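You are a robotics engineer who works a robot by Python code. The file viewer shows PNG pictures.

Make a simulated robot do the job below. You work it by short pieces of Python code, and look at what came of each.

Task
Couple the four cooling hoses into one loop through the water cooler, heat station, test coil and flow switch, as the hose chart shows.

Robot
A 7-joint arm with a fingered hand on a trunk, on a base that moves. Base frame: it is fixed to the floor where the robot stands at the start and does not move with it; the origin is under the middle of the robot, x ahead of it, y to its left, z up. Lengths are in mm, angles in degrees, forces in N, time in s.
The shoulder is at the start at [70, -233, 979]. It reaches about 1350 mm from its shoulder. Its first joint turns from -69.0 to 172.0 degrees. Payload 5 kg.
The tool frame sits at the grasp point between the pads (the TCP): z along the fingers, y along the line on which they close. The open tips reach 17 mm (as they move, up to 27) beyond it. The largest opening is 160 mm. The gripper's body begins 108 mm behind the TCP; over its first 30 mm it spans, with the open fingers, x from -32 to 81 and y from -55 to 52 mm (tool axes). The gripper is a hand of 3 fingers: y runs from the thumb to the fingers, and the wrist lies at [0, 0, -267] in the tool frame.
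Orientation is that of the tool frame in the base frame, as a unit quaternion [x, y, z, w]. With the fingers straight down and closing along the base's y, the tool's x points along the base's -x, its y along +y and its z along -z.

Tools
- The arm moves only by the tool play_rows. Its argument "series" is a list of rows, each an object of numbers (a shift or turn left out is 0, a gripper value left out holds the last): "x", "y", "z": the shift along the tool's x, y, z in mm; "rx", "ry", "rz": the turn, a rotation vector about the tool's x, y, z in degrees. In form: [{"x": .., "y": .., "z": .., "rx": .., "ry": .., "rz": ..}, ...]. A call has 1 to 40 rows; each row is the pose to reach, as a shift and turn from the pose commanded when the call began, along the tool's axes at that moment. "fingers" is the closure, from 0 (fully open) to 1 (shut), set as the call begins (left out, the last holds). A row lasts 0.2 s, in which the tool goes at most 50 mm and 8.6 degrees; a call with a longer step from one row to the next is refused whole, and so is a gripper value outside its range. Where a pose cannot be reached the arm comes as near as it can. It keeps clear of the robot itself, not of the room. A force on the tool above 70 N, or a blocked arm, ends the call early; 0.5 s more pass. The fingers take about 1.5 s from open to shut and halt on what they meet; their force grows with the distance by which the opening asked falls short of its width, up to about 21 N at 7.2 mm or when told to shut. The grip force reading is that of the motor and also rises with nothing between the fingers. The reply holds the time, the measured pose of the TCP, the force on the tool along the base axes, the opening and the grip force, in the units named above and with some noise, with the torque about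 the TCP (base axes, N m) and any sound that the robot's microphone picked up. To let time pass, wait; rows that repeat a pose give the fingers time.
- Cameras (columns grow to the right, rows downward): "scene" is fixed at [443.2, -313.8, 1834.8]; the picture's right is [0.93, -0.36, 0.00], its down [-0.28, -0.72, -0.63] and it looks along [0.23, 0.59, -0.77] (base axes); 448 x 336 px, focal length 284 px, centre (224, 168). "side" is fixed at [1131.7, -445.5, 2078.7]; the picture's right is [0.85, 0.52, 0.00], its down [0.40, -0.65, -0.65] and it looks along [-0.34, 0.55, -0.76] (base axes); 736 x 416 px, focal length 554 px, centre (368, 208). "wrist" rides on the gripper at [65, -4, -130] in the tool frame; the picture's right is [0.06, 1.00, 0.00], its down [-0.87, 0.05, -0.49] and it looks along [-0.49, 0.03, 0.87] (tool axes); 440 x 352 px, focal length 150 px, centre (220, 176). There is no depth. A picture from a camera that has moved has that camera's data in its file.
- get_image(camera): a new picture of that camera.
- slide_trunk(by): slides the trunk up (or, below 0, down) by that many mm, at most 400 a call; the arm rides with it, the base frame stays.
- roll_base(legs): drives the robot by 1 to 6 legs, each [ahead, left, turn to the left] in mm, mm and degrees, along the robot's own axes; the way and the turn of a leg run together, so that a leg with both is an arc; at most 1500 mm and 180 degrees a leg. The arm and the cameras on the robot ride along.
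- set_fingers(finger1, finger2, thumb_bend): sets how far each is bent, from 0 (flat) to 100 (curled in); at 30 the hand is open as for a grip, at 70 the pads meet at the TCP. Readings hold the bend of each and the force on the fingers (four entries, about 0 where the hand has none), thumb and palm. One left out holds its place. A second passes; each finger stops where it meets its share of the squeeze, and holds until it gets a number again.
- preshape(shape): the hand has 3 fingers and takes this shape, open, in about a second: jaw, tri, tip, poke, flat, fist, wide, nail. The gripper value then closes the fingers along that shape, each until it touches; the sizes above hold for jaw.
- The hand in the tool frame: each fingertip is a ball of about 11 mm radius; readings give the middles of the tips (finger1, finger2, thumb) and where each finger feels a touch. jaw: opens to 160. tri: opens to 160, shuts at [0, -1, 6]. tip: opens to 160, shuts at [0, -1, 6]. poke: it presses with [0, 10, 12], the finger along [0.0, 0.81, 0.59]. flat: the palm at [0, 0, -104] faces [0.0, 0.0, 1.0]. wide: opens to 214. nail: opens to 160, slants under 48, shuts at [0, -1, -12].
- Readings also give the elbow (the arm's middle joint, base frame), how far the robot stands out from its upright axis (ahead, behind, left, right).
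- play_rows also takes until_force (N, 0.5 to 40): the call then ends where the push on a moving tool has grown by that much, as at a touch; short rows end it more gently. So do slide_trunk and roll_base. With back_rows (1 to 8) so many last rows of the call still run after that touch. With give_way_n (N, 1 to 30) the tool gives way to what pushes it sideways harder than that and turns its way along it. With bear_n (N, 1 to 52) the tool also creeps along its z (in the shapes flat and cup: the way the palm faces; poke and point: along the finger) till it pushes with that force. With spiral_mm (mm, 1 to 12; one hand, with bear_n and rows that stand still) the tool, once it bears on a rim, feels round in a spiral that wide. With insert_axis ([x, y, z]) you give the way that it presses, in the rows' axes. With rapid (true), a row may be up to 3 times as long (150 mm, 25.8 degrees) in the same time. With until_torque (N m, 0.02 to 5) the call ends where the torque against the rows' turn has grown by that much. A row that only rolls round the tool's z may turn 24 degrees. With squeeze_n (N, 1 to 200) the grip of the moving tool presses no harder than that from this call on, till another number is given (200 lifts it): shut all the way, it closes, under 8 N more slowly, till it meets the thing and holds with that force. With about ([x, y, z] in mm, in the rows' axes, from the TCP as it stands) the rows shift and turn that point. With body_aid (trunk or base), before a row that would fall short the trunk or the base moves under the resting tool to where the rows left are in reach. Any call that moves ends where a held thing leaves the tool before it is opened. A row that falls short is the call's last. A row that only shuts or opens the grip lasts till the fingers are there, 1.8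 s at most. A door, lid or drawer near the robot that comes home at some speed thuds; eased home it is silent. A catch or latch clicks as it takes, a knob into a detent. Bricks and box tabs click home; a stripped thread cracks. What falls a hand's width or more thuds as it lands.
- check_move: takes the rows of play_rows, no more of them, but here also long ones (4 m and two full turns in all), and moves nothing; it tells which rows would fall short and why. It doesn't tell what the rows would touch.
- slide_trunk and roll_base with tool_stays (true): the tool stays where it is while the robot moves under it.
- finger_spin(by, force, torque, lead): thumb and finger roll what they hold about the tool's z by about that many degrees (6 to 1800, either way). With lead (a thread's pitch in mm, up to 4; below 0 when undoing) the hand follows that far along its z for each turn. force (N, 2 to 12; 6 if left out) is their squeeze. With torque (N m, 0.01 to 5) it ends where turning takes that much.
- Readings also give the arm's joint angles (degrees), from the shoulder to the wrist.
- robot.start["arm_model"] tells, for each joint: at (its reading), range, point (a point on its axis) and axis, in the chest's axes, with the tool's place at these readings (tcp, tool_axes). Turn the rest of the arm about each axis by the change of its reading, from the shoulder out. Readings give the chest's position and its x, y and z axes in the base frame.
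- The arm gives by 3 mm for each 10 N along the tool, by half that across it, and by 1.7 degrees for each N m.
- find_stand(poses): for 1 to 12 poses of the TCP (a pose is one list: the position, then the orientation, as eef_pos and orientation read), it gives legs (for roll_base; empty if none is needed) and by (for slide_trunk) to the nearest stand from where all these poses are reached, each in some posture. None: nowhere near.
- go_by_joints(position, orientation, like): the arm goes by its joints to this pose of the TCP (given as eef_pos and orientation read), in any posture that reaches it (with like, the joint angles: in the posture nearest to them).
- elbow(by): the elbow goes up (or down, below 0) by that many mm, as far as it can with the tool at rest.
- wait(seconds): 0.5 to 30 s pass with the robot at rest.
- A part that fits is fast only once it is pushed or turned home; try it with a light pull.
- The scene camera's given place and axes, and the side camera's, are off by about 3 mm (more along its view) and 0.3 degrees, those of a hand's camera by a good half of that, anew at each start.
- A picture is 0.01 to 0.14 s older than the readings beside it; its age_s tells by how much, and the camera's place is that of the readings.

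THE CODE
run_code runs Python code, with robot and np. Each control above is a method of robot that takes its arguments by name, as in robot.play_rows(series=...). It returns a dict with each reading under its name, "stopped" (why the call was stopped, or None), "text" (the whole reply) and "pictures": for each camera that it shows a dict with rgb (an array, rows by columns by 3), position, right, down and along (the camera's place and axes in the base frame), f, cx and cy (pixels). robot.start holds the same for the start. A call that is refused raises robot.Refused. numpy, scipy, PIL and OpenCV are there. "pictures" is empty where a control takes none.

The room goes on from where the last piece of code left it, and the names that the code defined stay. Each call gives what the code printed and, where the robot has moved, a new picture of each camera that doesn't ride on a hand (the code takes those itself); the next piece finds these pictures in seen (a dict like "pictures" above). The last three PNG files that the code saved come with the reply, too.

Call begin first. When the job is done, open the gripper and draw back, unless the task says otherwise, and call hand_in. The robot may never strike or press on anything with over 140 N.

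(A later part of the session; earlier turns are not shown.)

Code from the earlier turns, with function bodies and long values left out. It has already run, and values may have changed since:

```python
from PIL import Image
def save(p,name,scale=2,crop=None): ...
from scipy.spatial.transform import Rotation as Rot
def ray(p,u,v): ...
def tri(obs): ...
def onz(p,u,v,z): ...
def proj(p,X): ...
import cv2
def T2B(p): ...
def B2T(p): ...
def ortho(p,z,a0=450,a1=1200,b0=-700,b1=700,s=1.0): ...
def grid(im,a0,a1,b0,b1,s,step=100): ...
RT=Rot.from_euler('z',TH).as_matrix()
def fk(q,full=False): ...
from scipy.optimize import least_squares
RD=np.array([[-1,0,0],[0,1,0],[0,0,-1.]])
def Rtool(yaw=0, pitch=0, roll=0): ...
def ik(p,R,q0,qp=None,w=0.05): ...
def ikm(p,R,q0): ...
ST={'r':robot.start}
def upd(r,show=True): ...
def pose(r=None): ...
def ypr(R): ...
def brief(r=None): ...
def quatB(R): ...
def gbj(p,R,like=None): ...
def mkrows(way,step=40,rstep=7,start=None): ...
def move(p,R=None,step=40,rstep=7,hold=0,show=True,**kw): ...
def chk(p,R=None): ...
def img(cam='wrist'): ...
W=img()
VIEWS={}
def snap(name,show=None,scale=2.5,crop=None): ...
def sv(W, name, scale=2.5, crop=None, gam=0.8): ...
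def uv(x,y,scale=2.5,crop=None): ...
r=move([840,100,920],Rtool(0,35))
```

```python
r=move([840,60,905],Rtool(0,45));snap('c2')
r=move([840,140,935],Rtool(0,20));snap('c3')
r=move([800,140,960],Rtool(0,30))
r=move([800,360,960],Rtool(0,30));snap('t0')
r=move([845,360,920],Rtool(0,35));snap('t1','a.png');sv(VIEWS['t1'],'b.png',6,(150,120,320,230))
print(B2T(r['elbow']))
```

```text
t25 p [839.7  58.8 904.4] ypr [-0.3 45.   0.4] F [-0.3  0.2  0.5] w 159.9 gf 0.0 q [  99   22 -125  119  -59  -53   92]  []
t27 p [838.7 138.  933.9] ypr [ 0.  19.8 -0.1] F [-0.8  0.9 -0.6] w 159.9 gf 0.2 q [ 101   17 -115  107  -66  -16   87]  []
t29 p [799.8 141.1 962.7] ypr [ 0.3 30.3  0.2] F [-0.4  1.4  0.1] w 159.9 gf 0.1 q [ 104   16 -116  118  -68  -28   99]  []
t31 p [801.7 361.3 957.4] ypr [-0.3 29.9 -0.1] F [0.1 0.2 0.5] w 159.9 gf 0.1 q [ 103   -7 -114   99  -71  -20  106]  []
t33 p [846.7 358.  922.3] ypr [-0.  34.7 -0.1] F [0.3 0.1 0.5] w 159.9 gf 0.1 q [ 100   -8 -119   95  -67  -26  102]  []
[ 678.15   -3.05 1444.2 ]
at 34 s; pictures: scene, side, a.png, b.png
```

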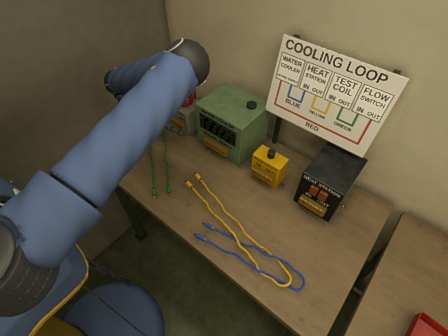

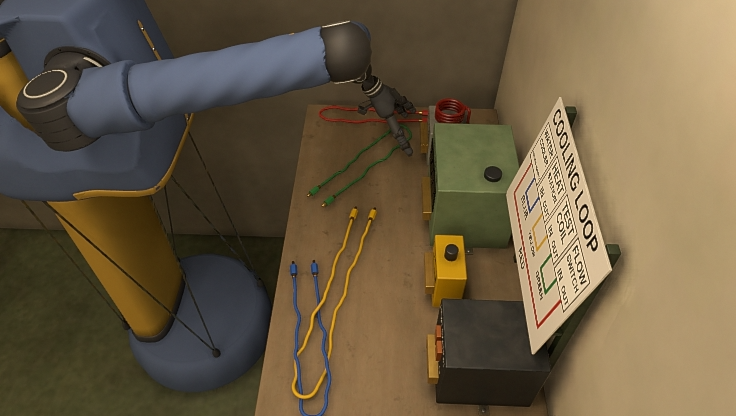

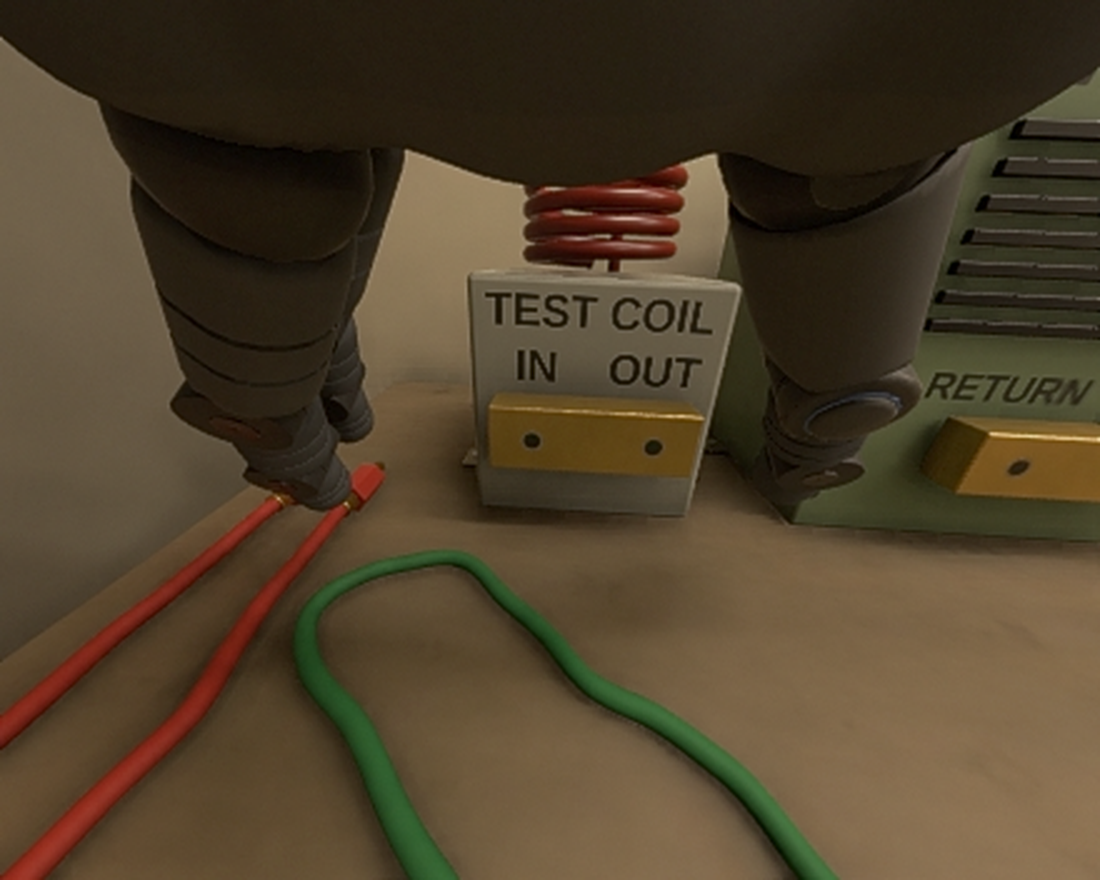

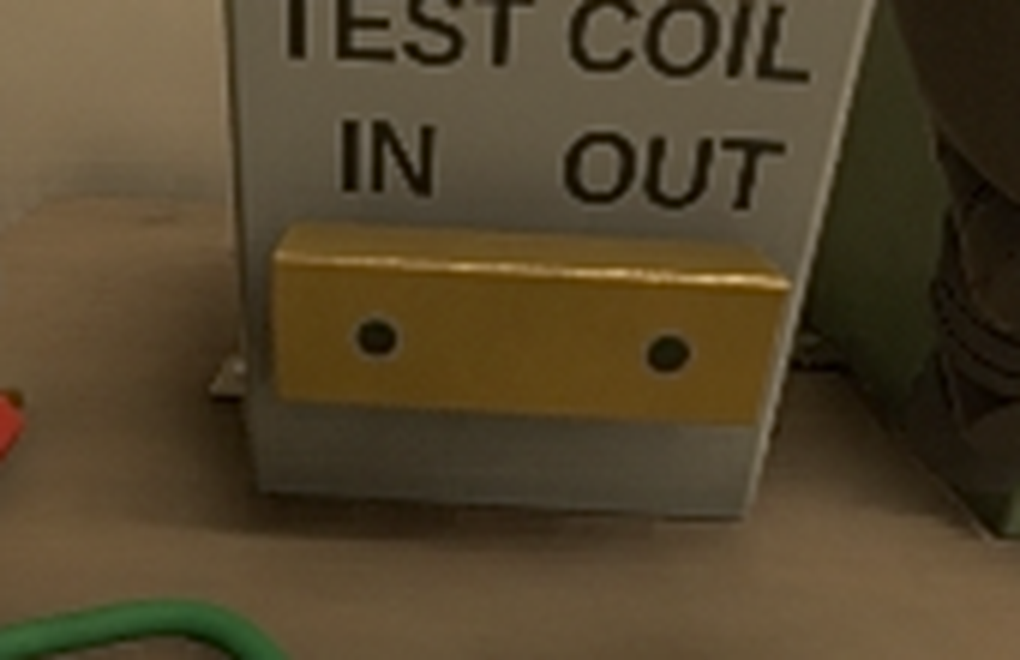

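```python
r=move([840,330,905],Rtool(0,45),show=False);snap('t2')
r=move([840,390,935],Rtool(0,20),show=False);snap('t3')
r=move([790,300,970],Rtool(0,30),show=False)
r=move([790,-145,970],Rtool(0,30));snap('f0')
r=move([845,-145,920],Rtool(0,35));snap('f1','a.png')
r=move([840,-175,905],Rtool(0,45),show=False);snap('f2')
r=move([840,-115,935],Rtool(0,20),show=False);snap('f3')
r=move([790,-200,970],Rtool(0,30),show=False)
r=move([790,-385,970],Rtool(0,30));snap('h0')
r=move([840,-385,920],Rtool(0,35));snap('h1','b.png')
print(B2T(r['elbow']))
```

```text
t41 p [ 791.4 -145.1  969.4] ypr [-0.  30.  -0.1] F [ 0.5 -1.1 -0.7] w 159.9 gf 0.1 q [ 108   50 -123  126  -57  -31   69]  []
t43 p [ 845.8 -145.6  917.8] ypr [-0.1 34.7 -0. ] F [0.7 0.2 0. ] w 159.9 gf 0.1 q [ 102   48 -125  120  -48  -37   61]  []
t50 p [ 791.3 -384.1  968.9] ypr [ 0.  30.1  0. ] F [ 0.5 -0.7 -1.3] w 159.9 gf 0.1 q [ 107   76 -120  118  -52  -21   35]  []
t52 p [ 841.7 -383.5  918.2] ypr [ 0.  34.8 -0. ] F [ 0.6 -0.4 -0.6] w 159.9 gf 0.0 q [ 100   72 -121  112  -39  -25   29]  []
[ 322.26 -633.12 1377.1 ]
at 52 s; pictures: scene, side, a.png, b.png
```

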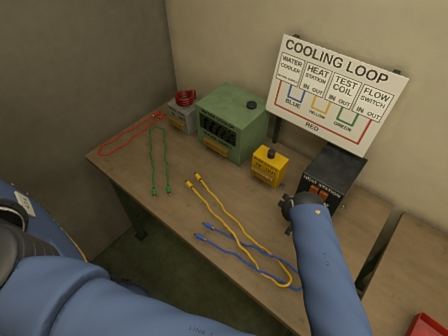

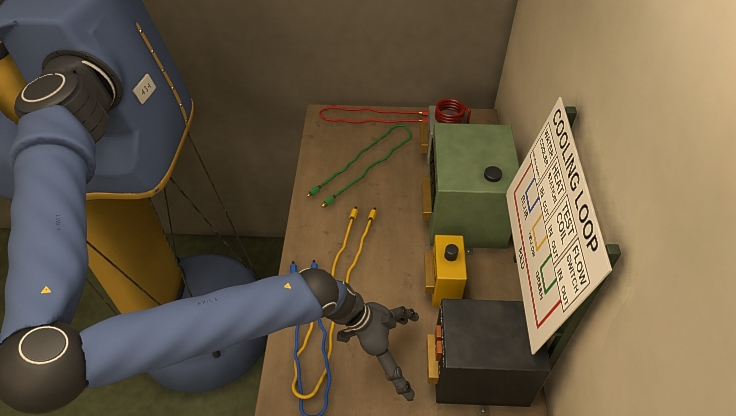

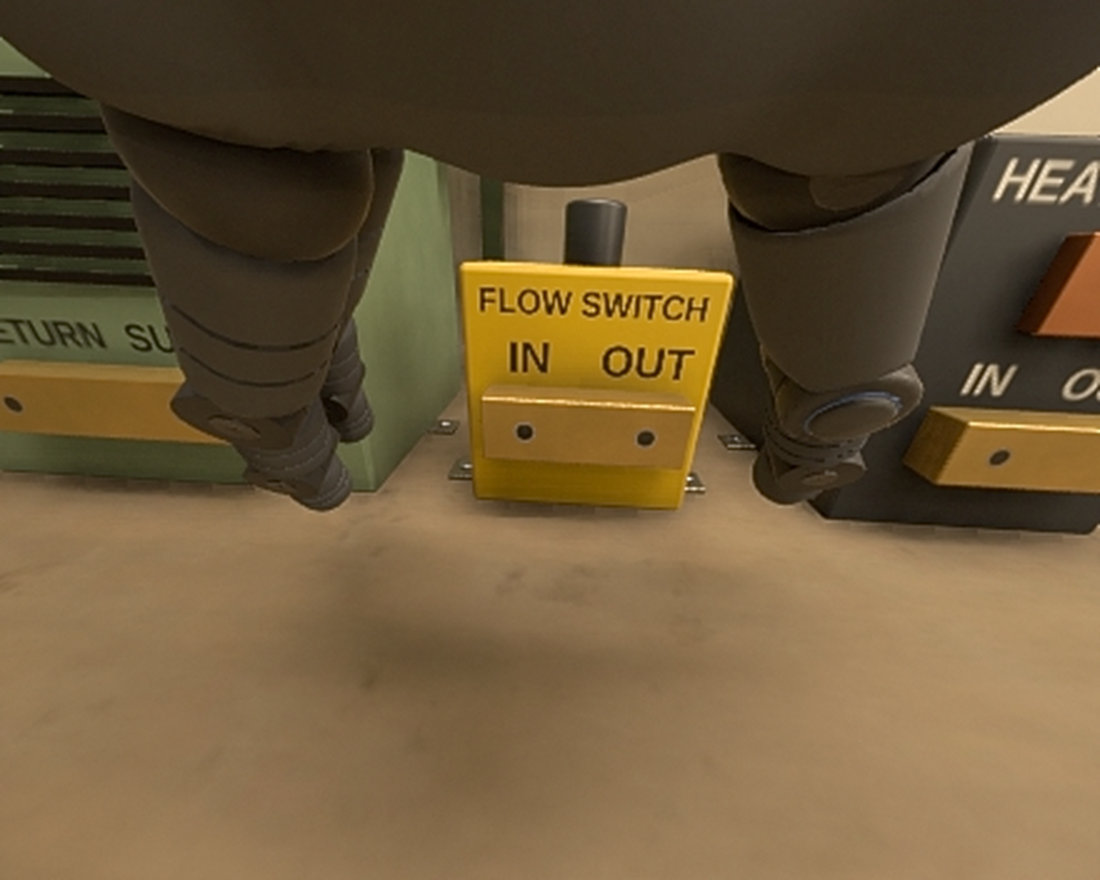

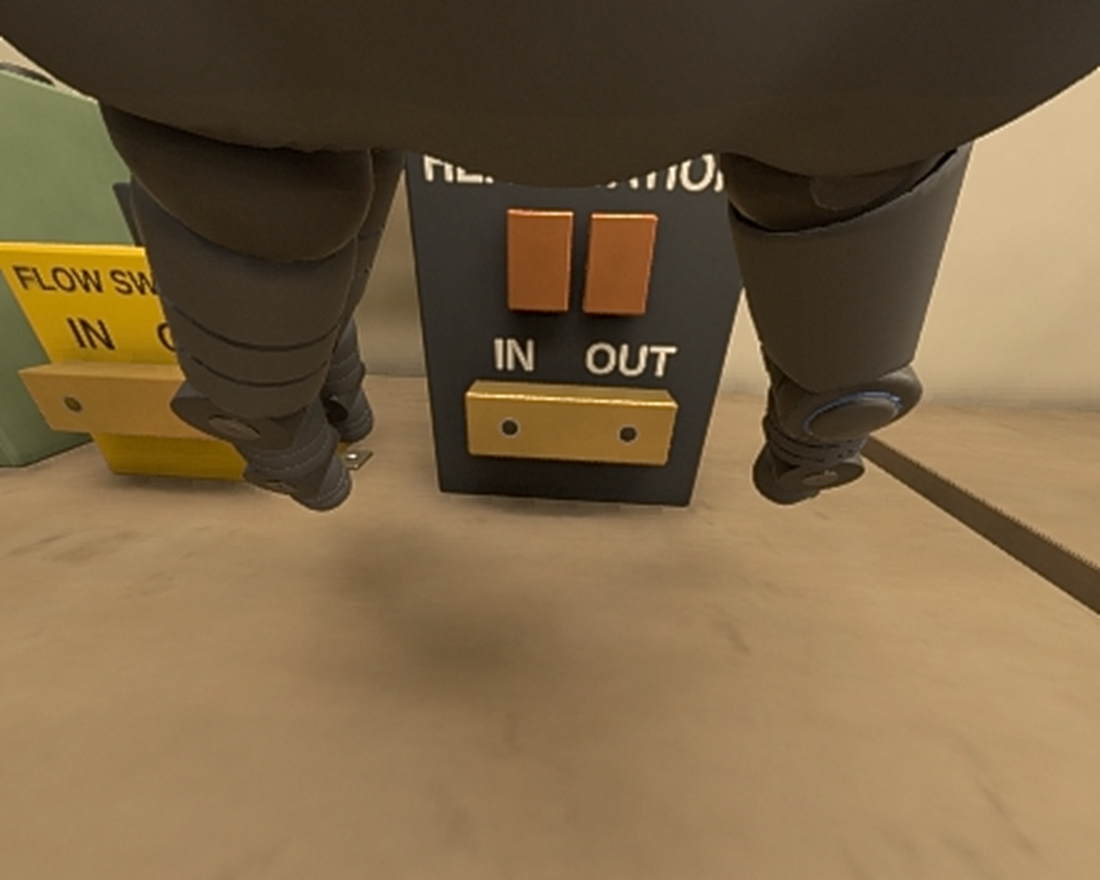

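```python
r=move([835,-415,905],Rtool(0,45),show=False);snap('h2')
r=move([835,-355,935],Rtool(0,20),show=False);snap('h3')
r=move([810,-385,935],Rtool(22,25),show=False);snap('h4')
r=move([810,-385,935],Rtool(-22,25),show=False);snap('h5')
r=move([810,-385,935],Rtool(0,25,20),show=False);snap('h6')
r=move([760,-385,990],Rtool(0,25));
def cT(W):
    # camera dict in bench frame
    return {**W,'position':B2T(W['position']),'right':B2T(W['right']),'down':B2T(W['down']),'along':B2T(W['along'])}
def ona(p,u,v,a):
    o,d=ray(p,u,v);return o+d*(a-o[0])/d[0]
init={'RET':('c1',491,424),'SUP':('c1',669,434),'TIN':('t1',532,441),'TOUT':('t1',653,447),'FIN':('f1',525,432),'FOUT':('f1',646,438),'HIN':('h1',510,428),'HOUT':('h1',628,434)}
X,e=tri([(cT(VIEWS['c1']),*uv(491,424)),(cT(VIEWS['c0']),*uv(509,458)),(cT(VIEWS['t1']),*uv(1018,467))]);print(X,e)
H={k:ona(cT(VIEWS[n]),*uv(x,y),X[0]) for k,(n,x,y) in init.items()}
for k in H: print(k,H[k])
```

```text
t64 p [ 760.8 -385.3  989.2] ypr [-0.1 24.9  0.4] F [-0.3 -0.2  0.4] w 159.9 gf 0.1 q [ 105   77 -113  119  -62  -17   38]  []
[885.81 135.14 912.01] [1.1, 1.1, 0.6]
RET [885.81 134.12 911.72]
SUP [885.81  44.45 911.8 ]
TIN [885.81 369.35 912.32]
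TOUT [885.81 309.52 912.66]
FIN [ 885.81 -130.33  911.6 ]
FOUT [ 885.81 -189.8   911.95]
HIN [ 885.81 -361.03  912.18]
HOUT [ 885.81 -420.39  912.38]
at 64 s; pictures: scene, side
```

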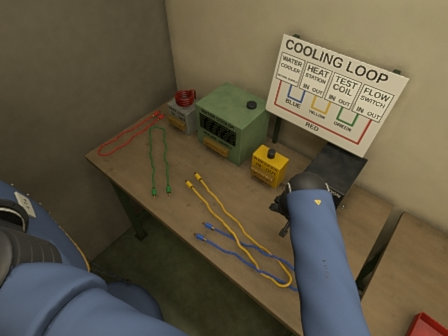

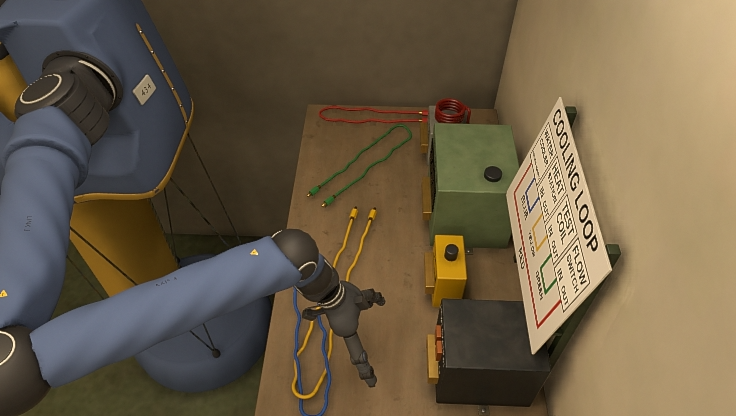

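```python
def hole_c(W,u,v,rad):
    g=np.asarray(W['rgb']).astype(float);g=g[...,0]*0.6+g[...,1]*0.4
    for it in range(4):
        R=int(rad*1.6+2);x0=int(u)-R;y0=int(v)-R
        if x0<0 or y0<0 or x0+2*R+1>440 or y0+2*R+1>352: return None
        P=g[y0:y0+2*R+1,x0:x0+2*R+1];yy,xx=np.mgrid[y0:y0+2*R+1,x0:x0+2*R+1]+0.5
        d=np.hypot(xx-u,yy-v)
        bg=np.median(P[(d>rad*1.3)&(d<rad*1.7+1)]);mn=np.percentile(P[d<rad*1.2],10)
        if mn>0.75*bg: return None
        w=np.clip((bg*0.85-P)/(bg*0.85-mn),0,1)*(d<rad*1.45)
        u,v=(w*xx).sum()/w.sum(),(w*yy).sum()/w.sum()
    return u,v,w.sum(),mn/bg
OBS=[];tiles=[]
for n,W in VIEWS.items():
    C=cT(W)
    for k,X in H.items():
        d=X-C['position'];z=d@C['along']
        if abs(d[1])>0.75*d[0]: continue
        u,v=proj(C,X);rad=4*W['f']/z
        c=hole_c(W,u,v,rad)
        if c is None: continue
        if np.hypot(c[0]-u,c[1]-v)>3 or not(0.5<c[2]/(np.pi*rad**2)<1.25): continue
        OBS.append((n,k,c[0],c[1]))
        M=np.array([[8,0,48-8*c[0]+3.5],[0,8,48-8*c[1]+3.5]])
        t=cv2.warpAffine(np.asarray(W['rgb']).astype(np.uint8),M,(96,96),flags=cv2.INTER_CUBIC);cv2.drawMarker(t,(48,48),(0,255,255),0,6,1);cv2.putText(t,n+k,(0,10),0,0.35,(255,255,255));tiles.append(t)
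print(len(OBS))
while len(tiles)%10: tiles.append(np.zeros((96,96,3),np.uint8))
Image.fromarray(np.vstack([np.hstack(tiles[i:i+10]) for i in range(0,len(tiles),10)])).save('a.png')
KEYS=list(H)
def camcorr(W,x):
    C=cT(W);Rc=np.array([C['right'],C['down'],C['along']]).T
    U,_,Vt=np.linalg.svd(Rc);Rc=U@Vt
    R2=Rc@Rot.from_rotvec(np.radians(x[3:6])).as_matrix()
    return {**C,'position':C['position']+Rc@x[:3],'right':R2[:,0],'down':R2[:,1],'along':R2[:,2]}
def res(x):
    out=[]
    for n,k,u,v in OBS:
        i=KEYS.index(k);out+=list((proj(camcorr(VIEWS[n],x),x[6+3*i:9+3*i])-[u,v])/0.3)
    return np.r_[out,x[:3]/2,x[3:6]/0.2]
s=least_squares(res,np.r_[np.zeros(6),np.concatenate([H[k] for k in KEYS])],loss='soft_l1')
print(s.x[:6],np.std(s.fun[:-6])*0.3)
print(np.sqrt(np.diag(np.linalg.inv(s.jac.T@s.jac)))[:12])
for i,k in enumerate(KEYS): print(k,s.x[6+3*i:9+3*i])
for o,e in zip(OBS,s.fun[:-6].reshape(-1,2)*0.3): print(o[:2],e,end='; ')
```

```text
38
[ 2.52 -0.39 -1.68  0.07 -0.04 -0.03] 0.2899307852244552
[1.05 0.99 0.99 0.14 0.16 0.18 1.3  1.   1.13 1.19 1.   0.98]
RET [882.42 136.47 912.11]
SUP [882.13  47.52 912.29]
TIN [884.06 371.66 911.49]
TOUT [884.51 311.46 911.24]
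FIN [ 884.13 -128.57  911.83]
FOUT [ 884.71 -188.41  911.52]
HIN [ 889.56 -357.58  909.22]
HOUT [ 889.67 -419.09  909.25]
('c0', 'RET') [-0.79  0.11]; ('c0', 'SUP') [-0.55  0.09]; ('c1', 'RET') [ 0.28 -0.13]; ('c1', 'SUP') [ 0.07 -0.17]; ('c2', 'RET') [ 0.25 -0.14]; ('c2', 'SUP') [ 0.33 -0.04]; ('c3', 'RET') [-0.33  0.29]; ('c3', 'SUP') [-0.14  0.13]; ('t0', 'TIN') [ 0.04 -0.07]; ('t0', 'TOUT') [-0.09 -0.05]; ('t1', 'TIN') [ 0.02 -0.65]; ('t1', 'TOUT') [ 0.15 -0.65]; ('t2', 'TIN') [-0.23  0.42]; ('t2', 'TOUT') [-0.14  0.3 ]; ('t3', 'TIN') [0.14 0.11]; ('t3', 'TOUT') [0.06 0.13]; ('f0', 'FIN') [ 0.09 -0.34]; ('f0', 'FOUT') [ 0.11 -0.34]; ('f1', 'FIN') [-0.56  0.31]; ('f1', 'FOUT') [-0.68  0.13]; ('f2', 'FIN') [ 0.36 -0.18]; ('f2', 'FOUT') [ 0.26 -0.1 ]; ('f3', 'FIN') [-0.02  0.11]; ('f3', 'FOUT') [0.01 0.17]; ('h0', 'HIN') [ 0.48 -0.05]; ('h0', 'HOUT') [ 0.22 -0.1 ]; ('h1', 'HIN') [ 0.11 -0.31]; ('h1', 'HOUT') [ 0.14 -0.29]; ('h2', 'HIN') [-0.67  0.15]; ('h2', 'HOUT') [-0.45  0.12]; ('h3', 'HIN') [ 0.25 -0.02]; ('h3', 'HOUT') [ 0.26 -0.02]; ('h4', 'HIN') [-0.11 -0.07]; ('h4', 'HOUT') [-0.15  0.02]; ('h5', 'HIN') [-0.3   0.43]; ('h5', 'HOUT') [-0.58  0.45]; ('h6', 'HIN') [ 0.16 -0.05]; ('h6', 'HOUT') [ 0.2  -0.07];
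at 64 s; pictures: a.png
```

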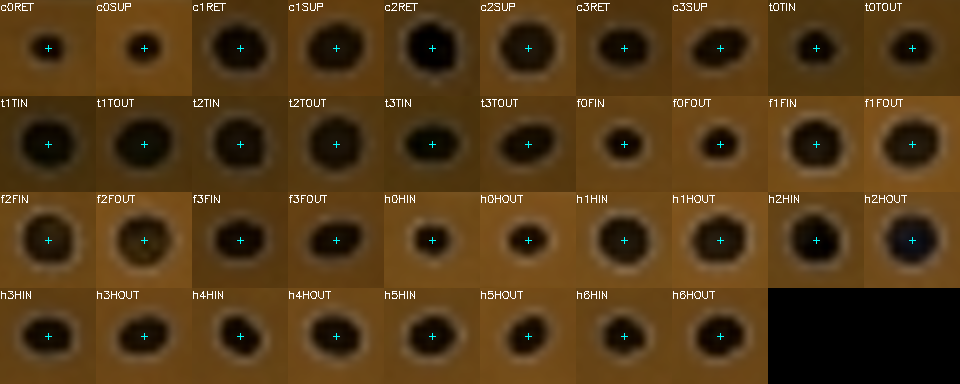

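```python
def holes(x):
    a0,ang,z=x[6:9];out={}
    for j,(k1,k2,sp) in enumerate([('RET','SUP',90),('TIN','TOUT',60),('FIN','FOUT',60),('HIN','HOUT',60)]):
        for k,sg in ((k1,1),(k2,-1)):
            b=x[9+j]+sg*sp/2;out[k]=np.array([a0-np.radians(ang)*b,b,z])
    return out
def res2(x):
    hh=holes(x);out=[]
    for n,k,u,v in OBS: out+=list((proj(camcorr(VIEWS[n],x),hh[k])-[u,v])/0.4)
    return np.r_[out,x[:3]/2,x[3:6]/0.2]
s2=least_squares(res2,np.r_[np.zeros(6),885,0,911,92,341,-158,-388],loss='soft_l1')
print(s2.x,np.std(s2.fun[:-6])*0.4);H=holes(s2.x);CX=s2.x[:6].copy()
print(H)
for sh in ['tip','nail','tri','jaw']:
    r=upd(robot.preshape(shape=sh),False);print(sh,r['fingertips'],r['gripper_width'])
    for f in (0.7,0.85):
        r=upd(robot.play_rows(series=[{}]*2,fingers=f),False);r=upd(robot.wait(seconds=1),False)
        print('  ',f,r['fingertips'],r['gripper_width'],r['bend'])
    VIEWS['sh_'+sh]=img();VIEWS['sd_'+sh]=img('side')
ims=[np.asarray(VIEWS['sh_'+sh]['rgb'])[::-1,::-1][40:260,110:350] for sh in ['tip','nail','tri','jaw']]
save({'rgb':(255*(np.vstack([np.hstack(ims[:2]),np.hstack(ims[2:])])/255.)**0.6)},'a.png',2.5)
ims=[np.asarray(VIEWS['sd_'+sh]['rgb'])[270:390,300:420] for sh in ['tip','nail','tri','jaw']]
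save({'rgb':np.hstack(ims)},'b.png',3)
```

```text
[   2.23   -0.18    0.01    0.03   -0.     -0.1   886.15    0.15  911.05   91.84  341.57 -158.52 -388.37] 0.40152598278883106
{'RET': array([885.79, 136.84, 911.05]), 'SUP': array([886.03,  46.84, 911.05]), 'TIN': array([885.16, 371.57, 911.05]), 'TOUT': array([885.32, 311.57, 911.05]), 'FIN': array([ 886.49, -128.52,  911.05]), 'FOUT': array([ 886.65, -188.52,  911.05]), 'HIN': array([ 887.11, -358.37,  911.05]), 'HOUT': array([ 887.27, -418.37,  911.05])}
tip [[14.6, 90.1, 5.9], [-15.0, 90.3, 6.0], [-0.3, -92.3, 5.2]] 159.9
   0.7 [[14.5, 34.2, 5.6], [-15.0, 34.3, 5.8], [-0.7, -36.0, 5.5]] 47.2 [58.0, 58.0, 58.0]
   0.85 [[15.0, 21.5, 6.1], [-14.5, 22.1, 5.9], [0.8, -23.7, 5.1]] 24.0 [64.0, 64.0, 64.0]
nail [[15.5, 89.1, 7.7], [-14.5, 88.7, 7.6], [0.2, -90.3, 6.6]] 159.6
   0.7 [[15.0, 34.6, -11.9], [-14.8, 34.5, -11.4], [-0.4, -36.6, -12.6]] 48.6 [62.0, 62.0, 46.0]
   0.85 [[14.9, 21.8, -10.5], [-15.7, 22.3, -11.0], [-0.4, -24.2, -13.1]] 22.6 [70.0, 70.0, 55.0]
tri [[15.2, 88.6, 6.4], [-15.3, 88.2, 6.6], [0.1, -90.1, 6.2]] 158.7
   0.7 [[15.4, 33.9, 6.5], [-14.3, 33.9, 6.7], [0.0, -35.5, 5.1]] 46.9 [58.0, 58.0, 58.0]
   0.85 [[14.9, 22.3, 6.2], [-14.9, 22.3, 5.6], [0.2, -24.6, 4.7]] 23.7 [64.0, 64.0, 64.0]
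jaw [[15.2, 89.0, 7.1], [-14.7, 90.0, 6.7], [0.1, -90.3, 6.0]] 159.1
   0.7 [[15.2, 33.3, 7.2], [-14.9, 33.2, 7.7], [0.3, -36.1, 5.2]] 47.2 [58.0, 58.0, 58.0]
   0.85 [[14.2, 22.7, 5.9], [-15.7, 22.9, 6.7], [-0.4, -24.4, 5.1]] 23.5 [64.0, 64.0, 64.0]
at 92 s; pictures: scene, side, a.png, b.png
```

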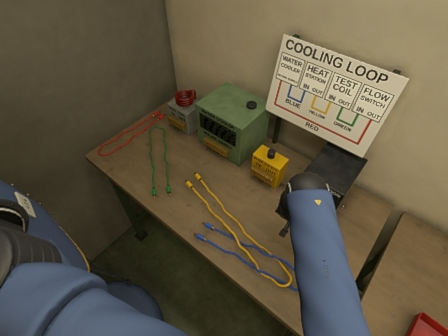

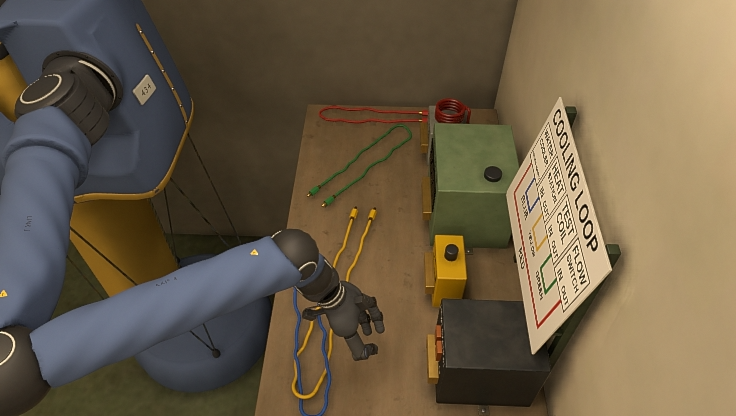

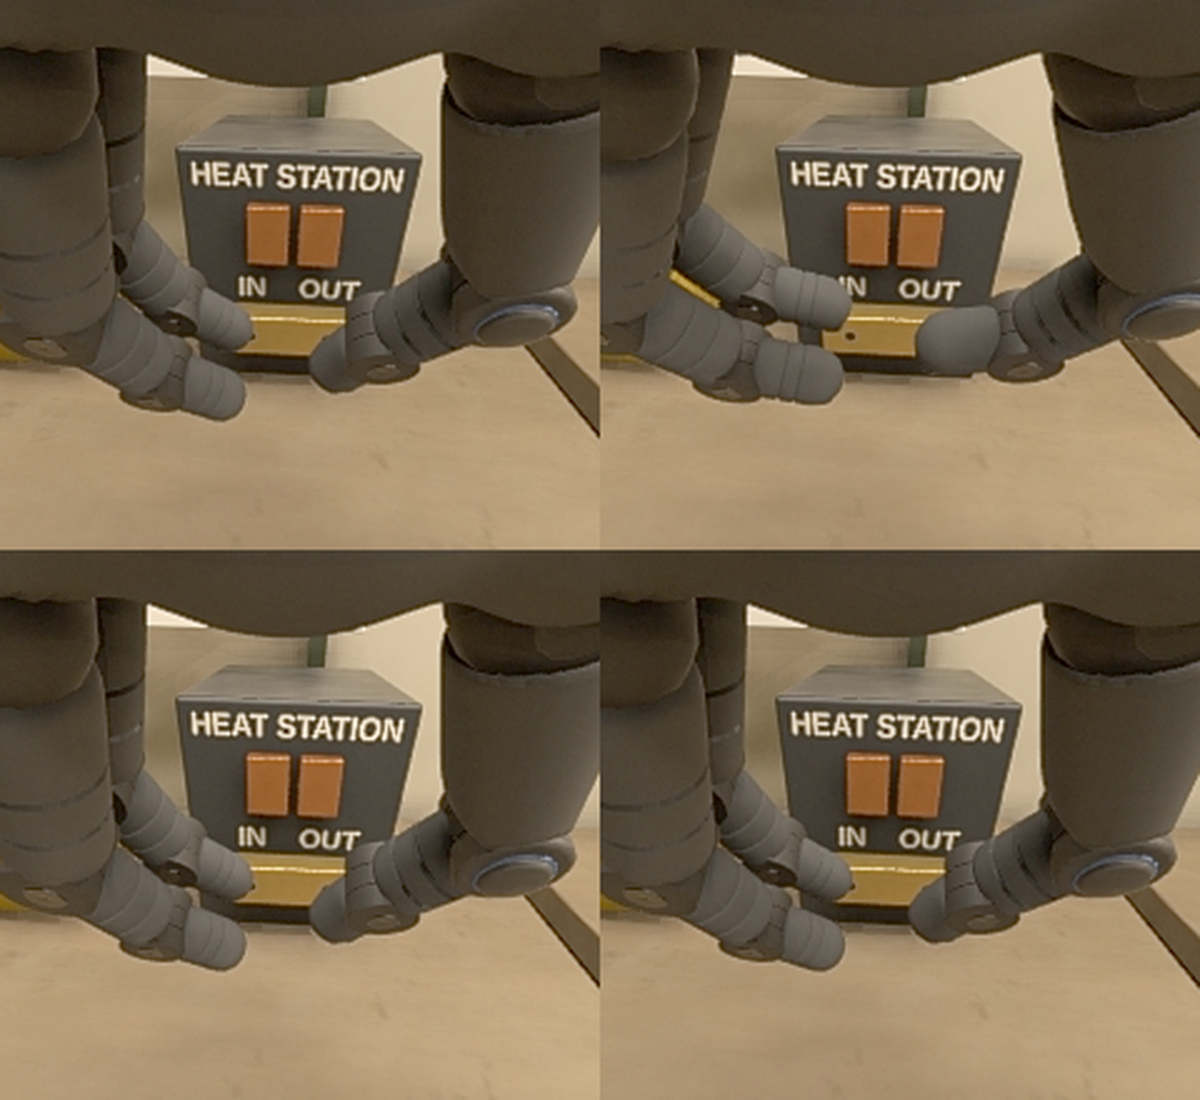

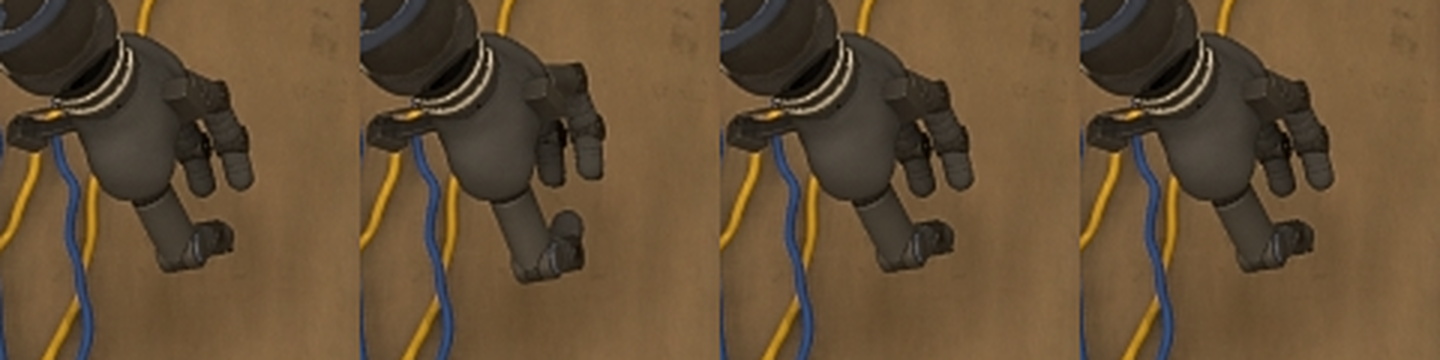

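```python
r=upd(robot.preshape(shape='jaw'))
r=move([680,-385,960],Rtool(0,0));snap('x0','a.png')
r=move([600,-200,960],Rtool(45,0),show=False)
r=move([580,-110,900],Rtool(90,0));snap('b0','b.png')
print(B2T(r['elbow']))
```

```text
t93 p [ 761.2 -385.7  989.4] ypr [-0.1 24.9  0.4] F [-0.1 -0.4  0.3] w 117.7 gf 0.0 q [ 105   77 -113  119  -62  -17   38]  []
t95 p [ 678.5 -383.2  958.2] ypr [ 0.2  0.1 -0.1] F [ 0.1 -0.8  0.8] w 159.1 gf 0.0 q [ 106   70 -115  114  -79    0   42]  []
t101 p [ 579.3 -110.   898.1] ypr [90.2 -0.1 -0.3] F [ 0.2  0.6 -0.1] w 159.2 gf 0.0 q [ 102   47 -120  134  -69  -10   -7]  []
[ 526.52 -497.09 1418.3 ]
at 101 s; pictures: scene, side, a.png, b.png
```

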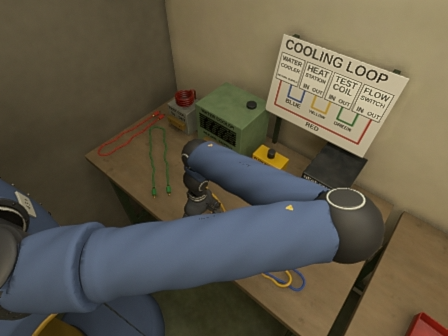

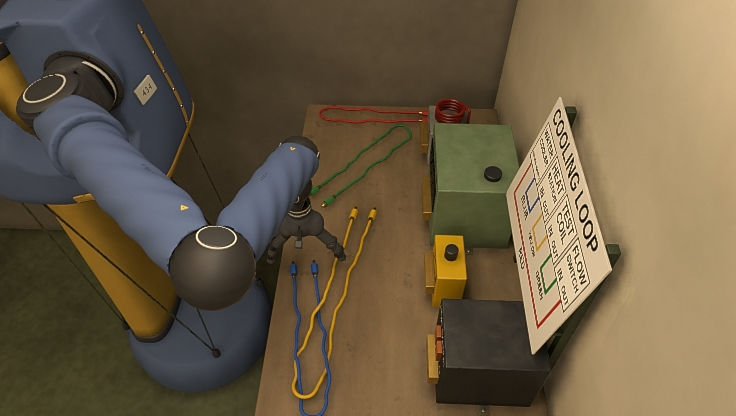

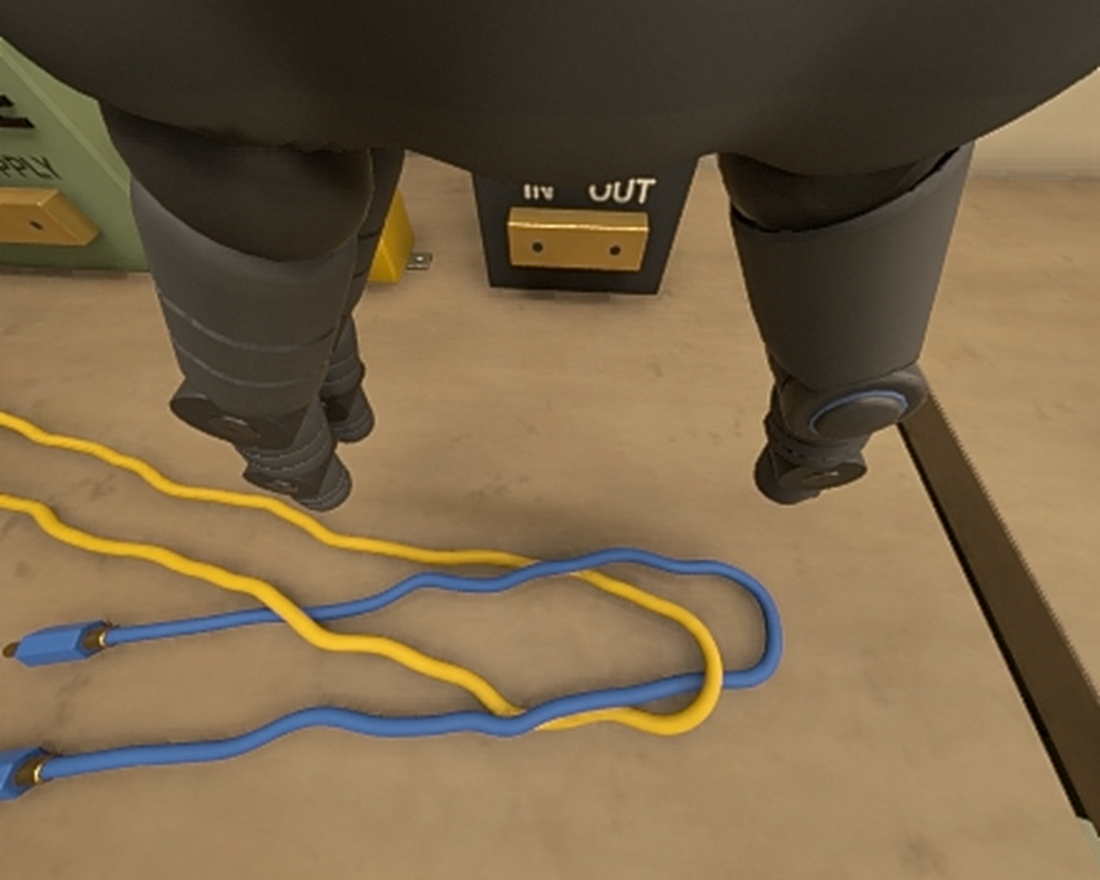

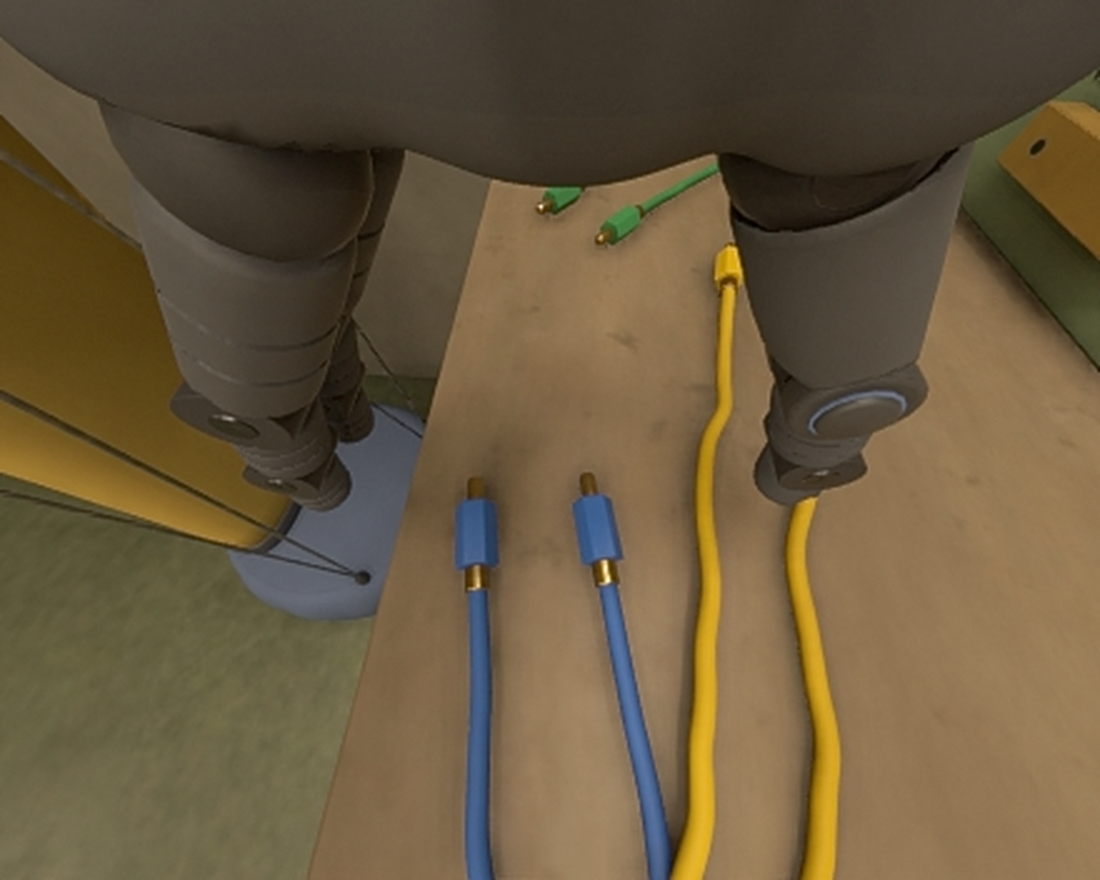

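```python
r=move([580,-45,900],Rtool(90,0),show=False);snap('b1')
r=move([580,20,900],Rtool(90,0),show=False);snap('b2','a.png')
r=upd(robot.play_rows(series=[{}]*2,fingers=0.8),False);r=upd(robot.wait(seconds=1))
r=move([590,20,875],Rtool(90,0))
r=move([590,20,845],Rtool(90,0),step=1.0,until_force=2.5);print(r['text'])
r=upd(robot.wait(seconds=1));print(r['fingertips'],r['finger forces'])
p,R=pose();r=move(p+[0,0,30])
```

```text
t109 p [578.7  18.6 899.2] ypr [90.1  0.1  0.1] F [ 0.6  0.5 -0.2] w 31.7 gf 0.1 q [ 100   31 -116  132  -69   -8    7]  []
t109 p [590.2  21.3 873.7] ypr [90.1  0.1  0.1] F [ 0.4 -0.1  0.6] w 31.7 gf 0.0 q [  98   30 -117  130  -68  -10    5]  []
t111 p [590.8  21.8 868.9] ypr [90.1  0.1  0.1] F [-0.1  0.3  1.7] w 31.8 gf 0.0 q [  97   30 -117  130  -68  -10    5] STOP:stopped in row 7: the force on the tool changed by as much as was asked; the commanded pose now lies on the row's line, as far along as the tool got []
clock: 111.2
eef_pos: [506.2, 305.5, 868.9]
orientation: [0.862, -0.507, -0.001, 0.0]
ft_force: [-0.2, 0.2, 1.7]
moment: [-0.05, 0.0, -0.03]
gripper_width: 31.8
gripper_force: 0.0
shape: jaw
bend: [62.0, 62.0, 62.0]
finger forces: [0.7, 0.1, 0.0, 0.1, 0.1, 0.0]
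fingertips: [[15.0, 27.4, 7.1], [-14.4, 27.3, 5.9], [-1.0, -28.9, 4.8]]
touch: [[16.5, 25.6, 18.2], -, -]
joint angles: [97.0, 30.4, -117.0, 129.5, -67.8, -9.9, 4.9]
elbow: [722.7, -14.9, 1395.5]
joints allow a turn about the tool's z of: [170.0, -180.0]
trunk travel left (down, up): [-742.0, 198.0]
robot x, y, heading: [-6.0, 145.0, 28.1]
stands out: [657.0, 280.0, 280.0, 585.0]
chest position: [-0.4, 142.7, 1350.3]
chest axes: [[0.8808, 0.4734, -0.0043], [-0.4734, 0.8808, 0.0032], [0.0053, -0.0008, 1.0]]
stopped in row 7: the force on the tool changed by as much as was asked; the commanded pose now lies on the row's line, as far along as the tool got
t112 p [590.5  22.3 868.8] ypr [90.1  0.1  0.1] F [-0.1  0.7 -0.3] w 31.7 gf 0.1 q [  97   30 -117  130  -68  -10    5]  []
[[15.2, 26.3, 5.3], [-14.4, 27.3, 5.9], [-1.0, -28.9, 4.8]] [0.2, 0.0, 0.0, 0.0, 0.3, 0.1]
t113 p [590.2  23.5 899.1] ypr [90.1  0.2  0.1] F [ 0.2 -0.6 -0.3] w 32.0 gf 0.2 q [  99   31 -115  131  -69   -7    6]  []
at 113 s; pictures: scene, side, a.png
```

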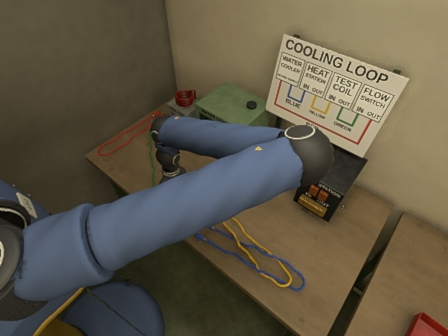

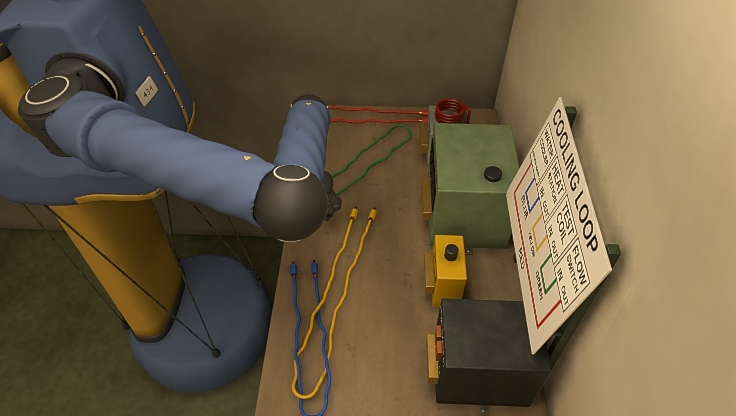

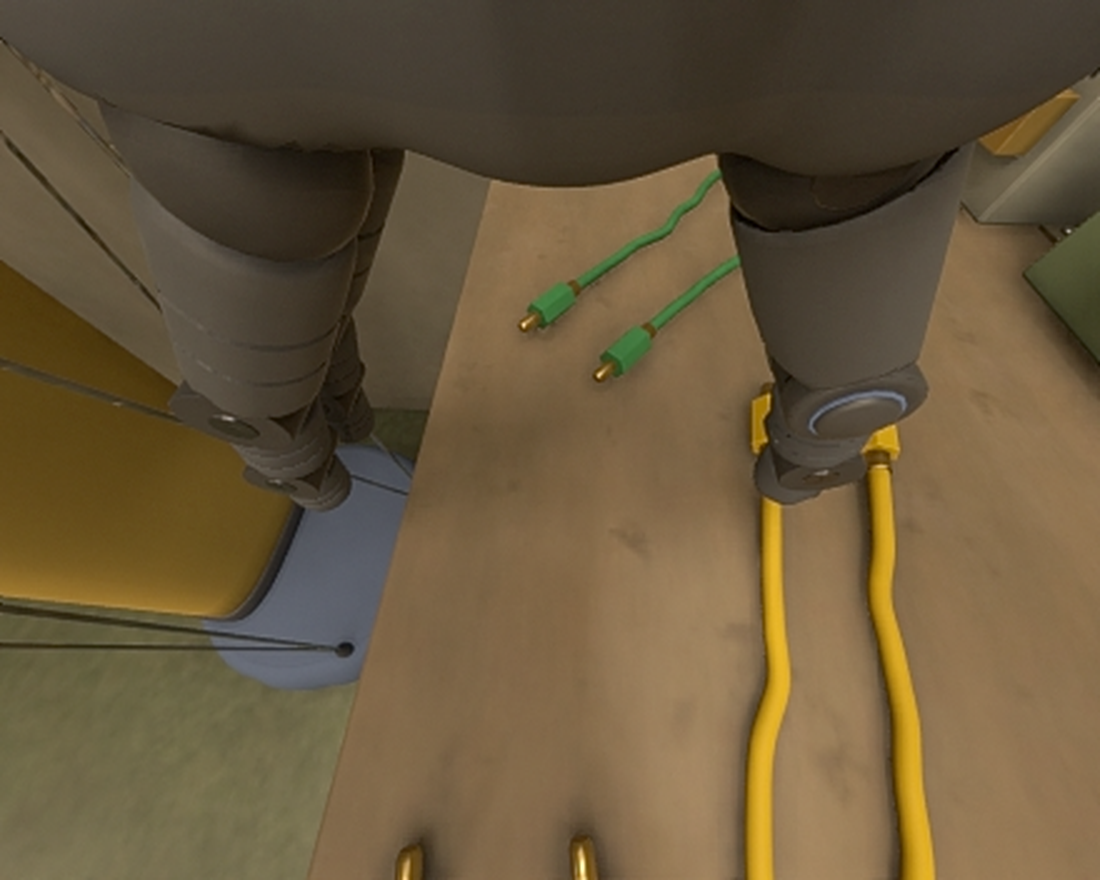

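```python
def CW(W): return camcorr(W,CX)
def orthoT(C,z,c,half=60,s=8,yaw=0):
    # top view around bench point c, picture's up = direction yaw
    g=np.arange(half,-half,-1/s)-0.5/s
    ll,ff=np.meshgrid(g,g);cy,sy=np.cos(np.radians(yaw)),np.sin(np.radians(yaw))
    P=np.stack([c[0]+ff*cy-ll*sy,c[1]+ff*sy+ll*cy,np.full_like(ff,z)],-1)-C['position']
    zz=P@C['along'];u=C['cx']+C['f']*(P@C['right'])/zz-0.5;v=C['cy']+C['f']*(P@C['down'])/zz-0.5
    im=cv2.remap(np.asarray(C['rgb']).astype(np.uint8),u.astype(np.float32),v.astype(np.float32),cv2.INTER_CUBIC)
    im=(255*(im/255.)**0.8).astype(np.uint8)
    for i in range(-half//10*10,half+1,10):
        for j in range(-half//10*10,half+1,10):
            cv2.drawMarker(im,(int((half-i)*s),int((half-j)*s)),(0,255,255) if (i or j) else (255,0,0),0,5 if (i or j) else 15,1)
    return im
Image.fromarray(np.hstack([orthoT(CW(VIEWS[n]),859,(572,-110),50,7,90) for n in ('b0','b1')])).save('a.png')
print(tri([(CW(VIEWS['b0']),*uv(586,475)),(CW(VIEWS['b2']),*uv(582,840))]))
print(tri([(CW(VIEWS['b0']),*uv(601,240)),(CW(VIEWS['b2']),*uv(600,376))]))
sv(VIEWS['b1'],'b.png',6,(150,210,290,340))
sv(VIEWS['c0'],'c.png',8,(200,250,300,352))
```

```text
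(array([595.2 , -97.22, 859.79]), [0.6, 0.6])
(array([602.13,  94.44, 860.14]), [0.2, 0.2])
at 113 s; pictures: a.png, b.png, c.png
```

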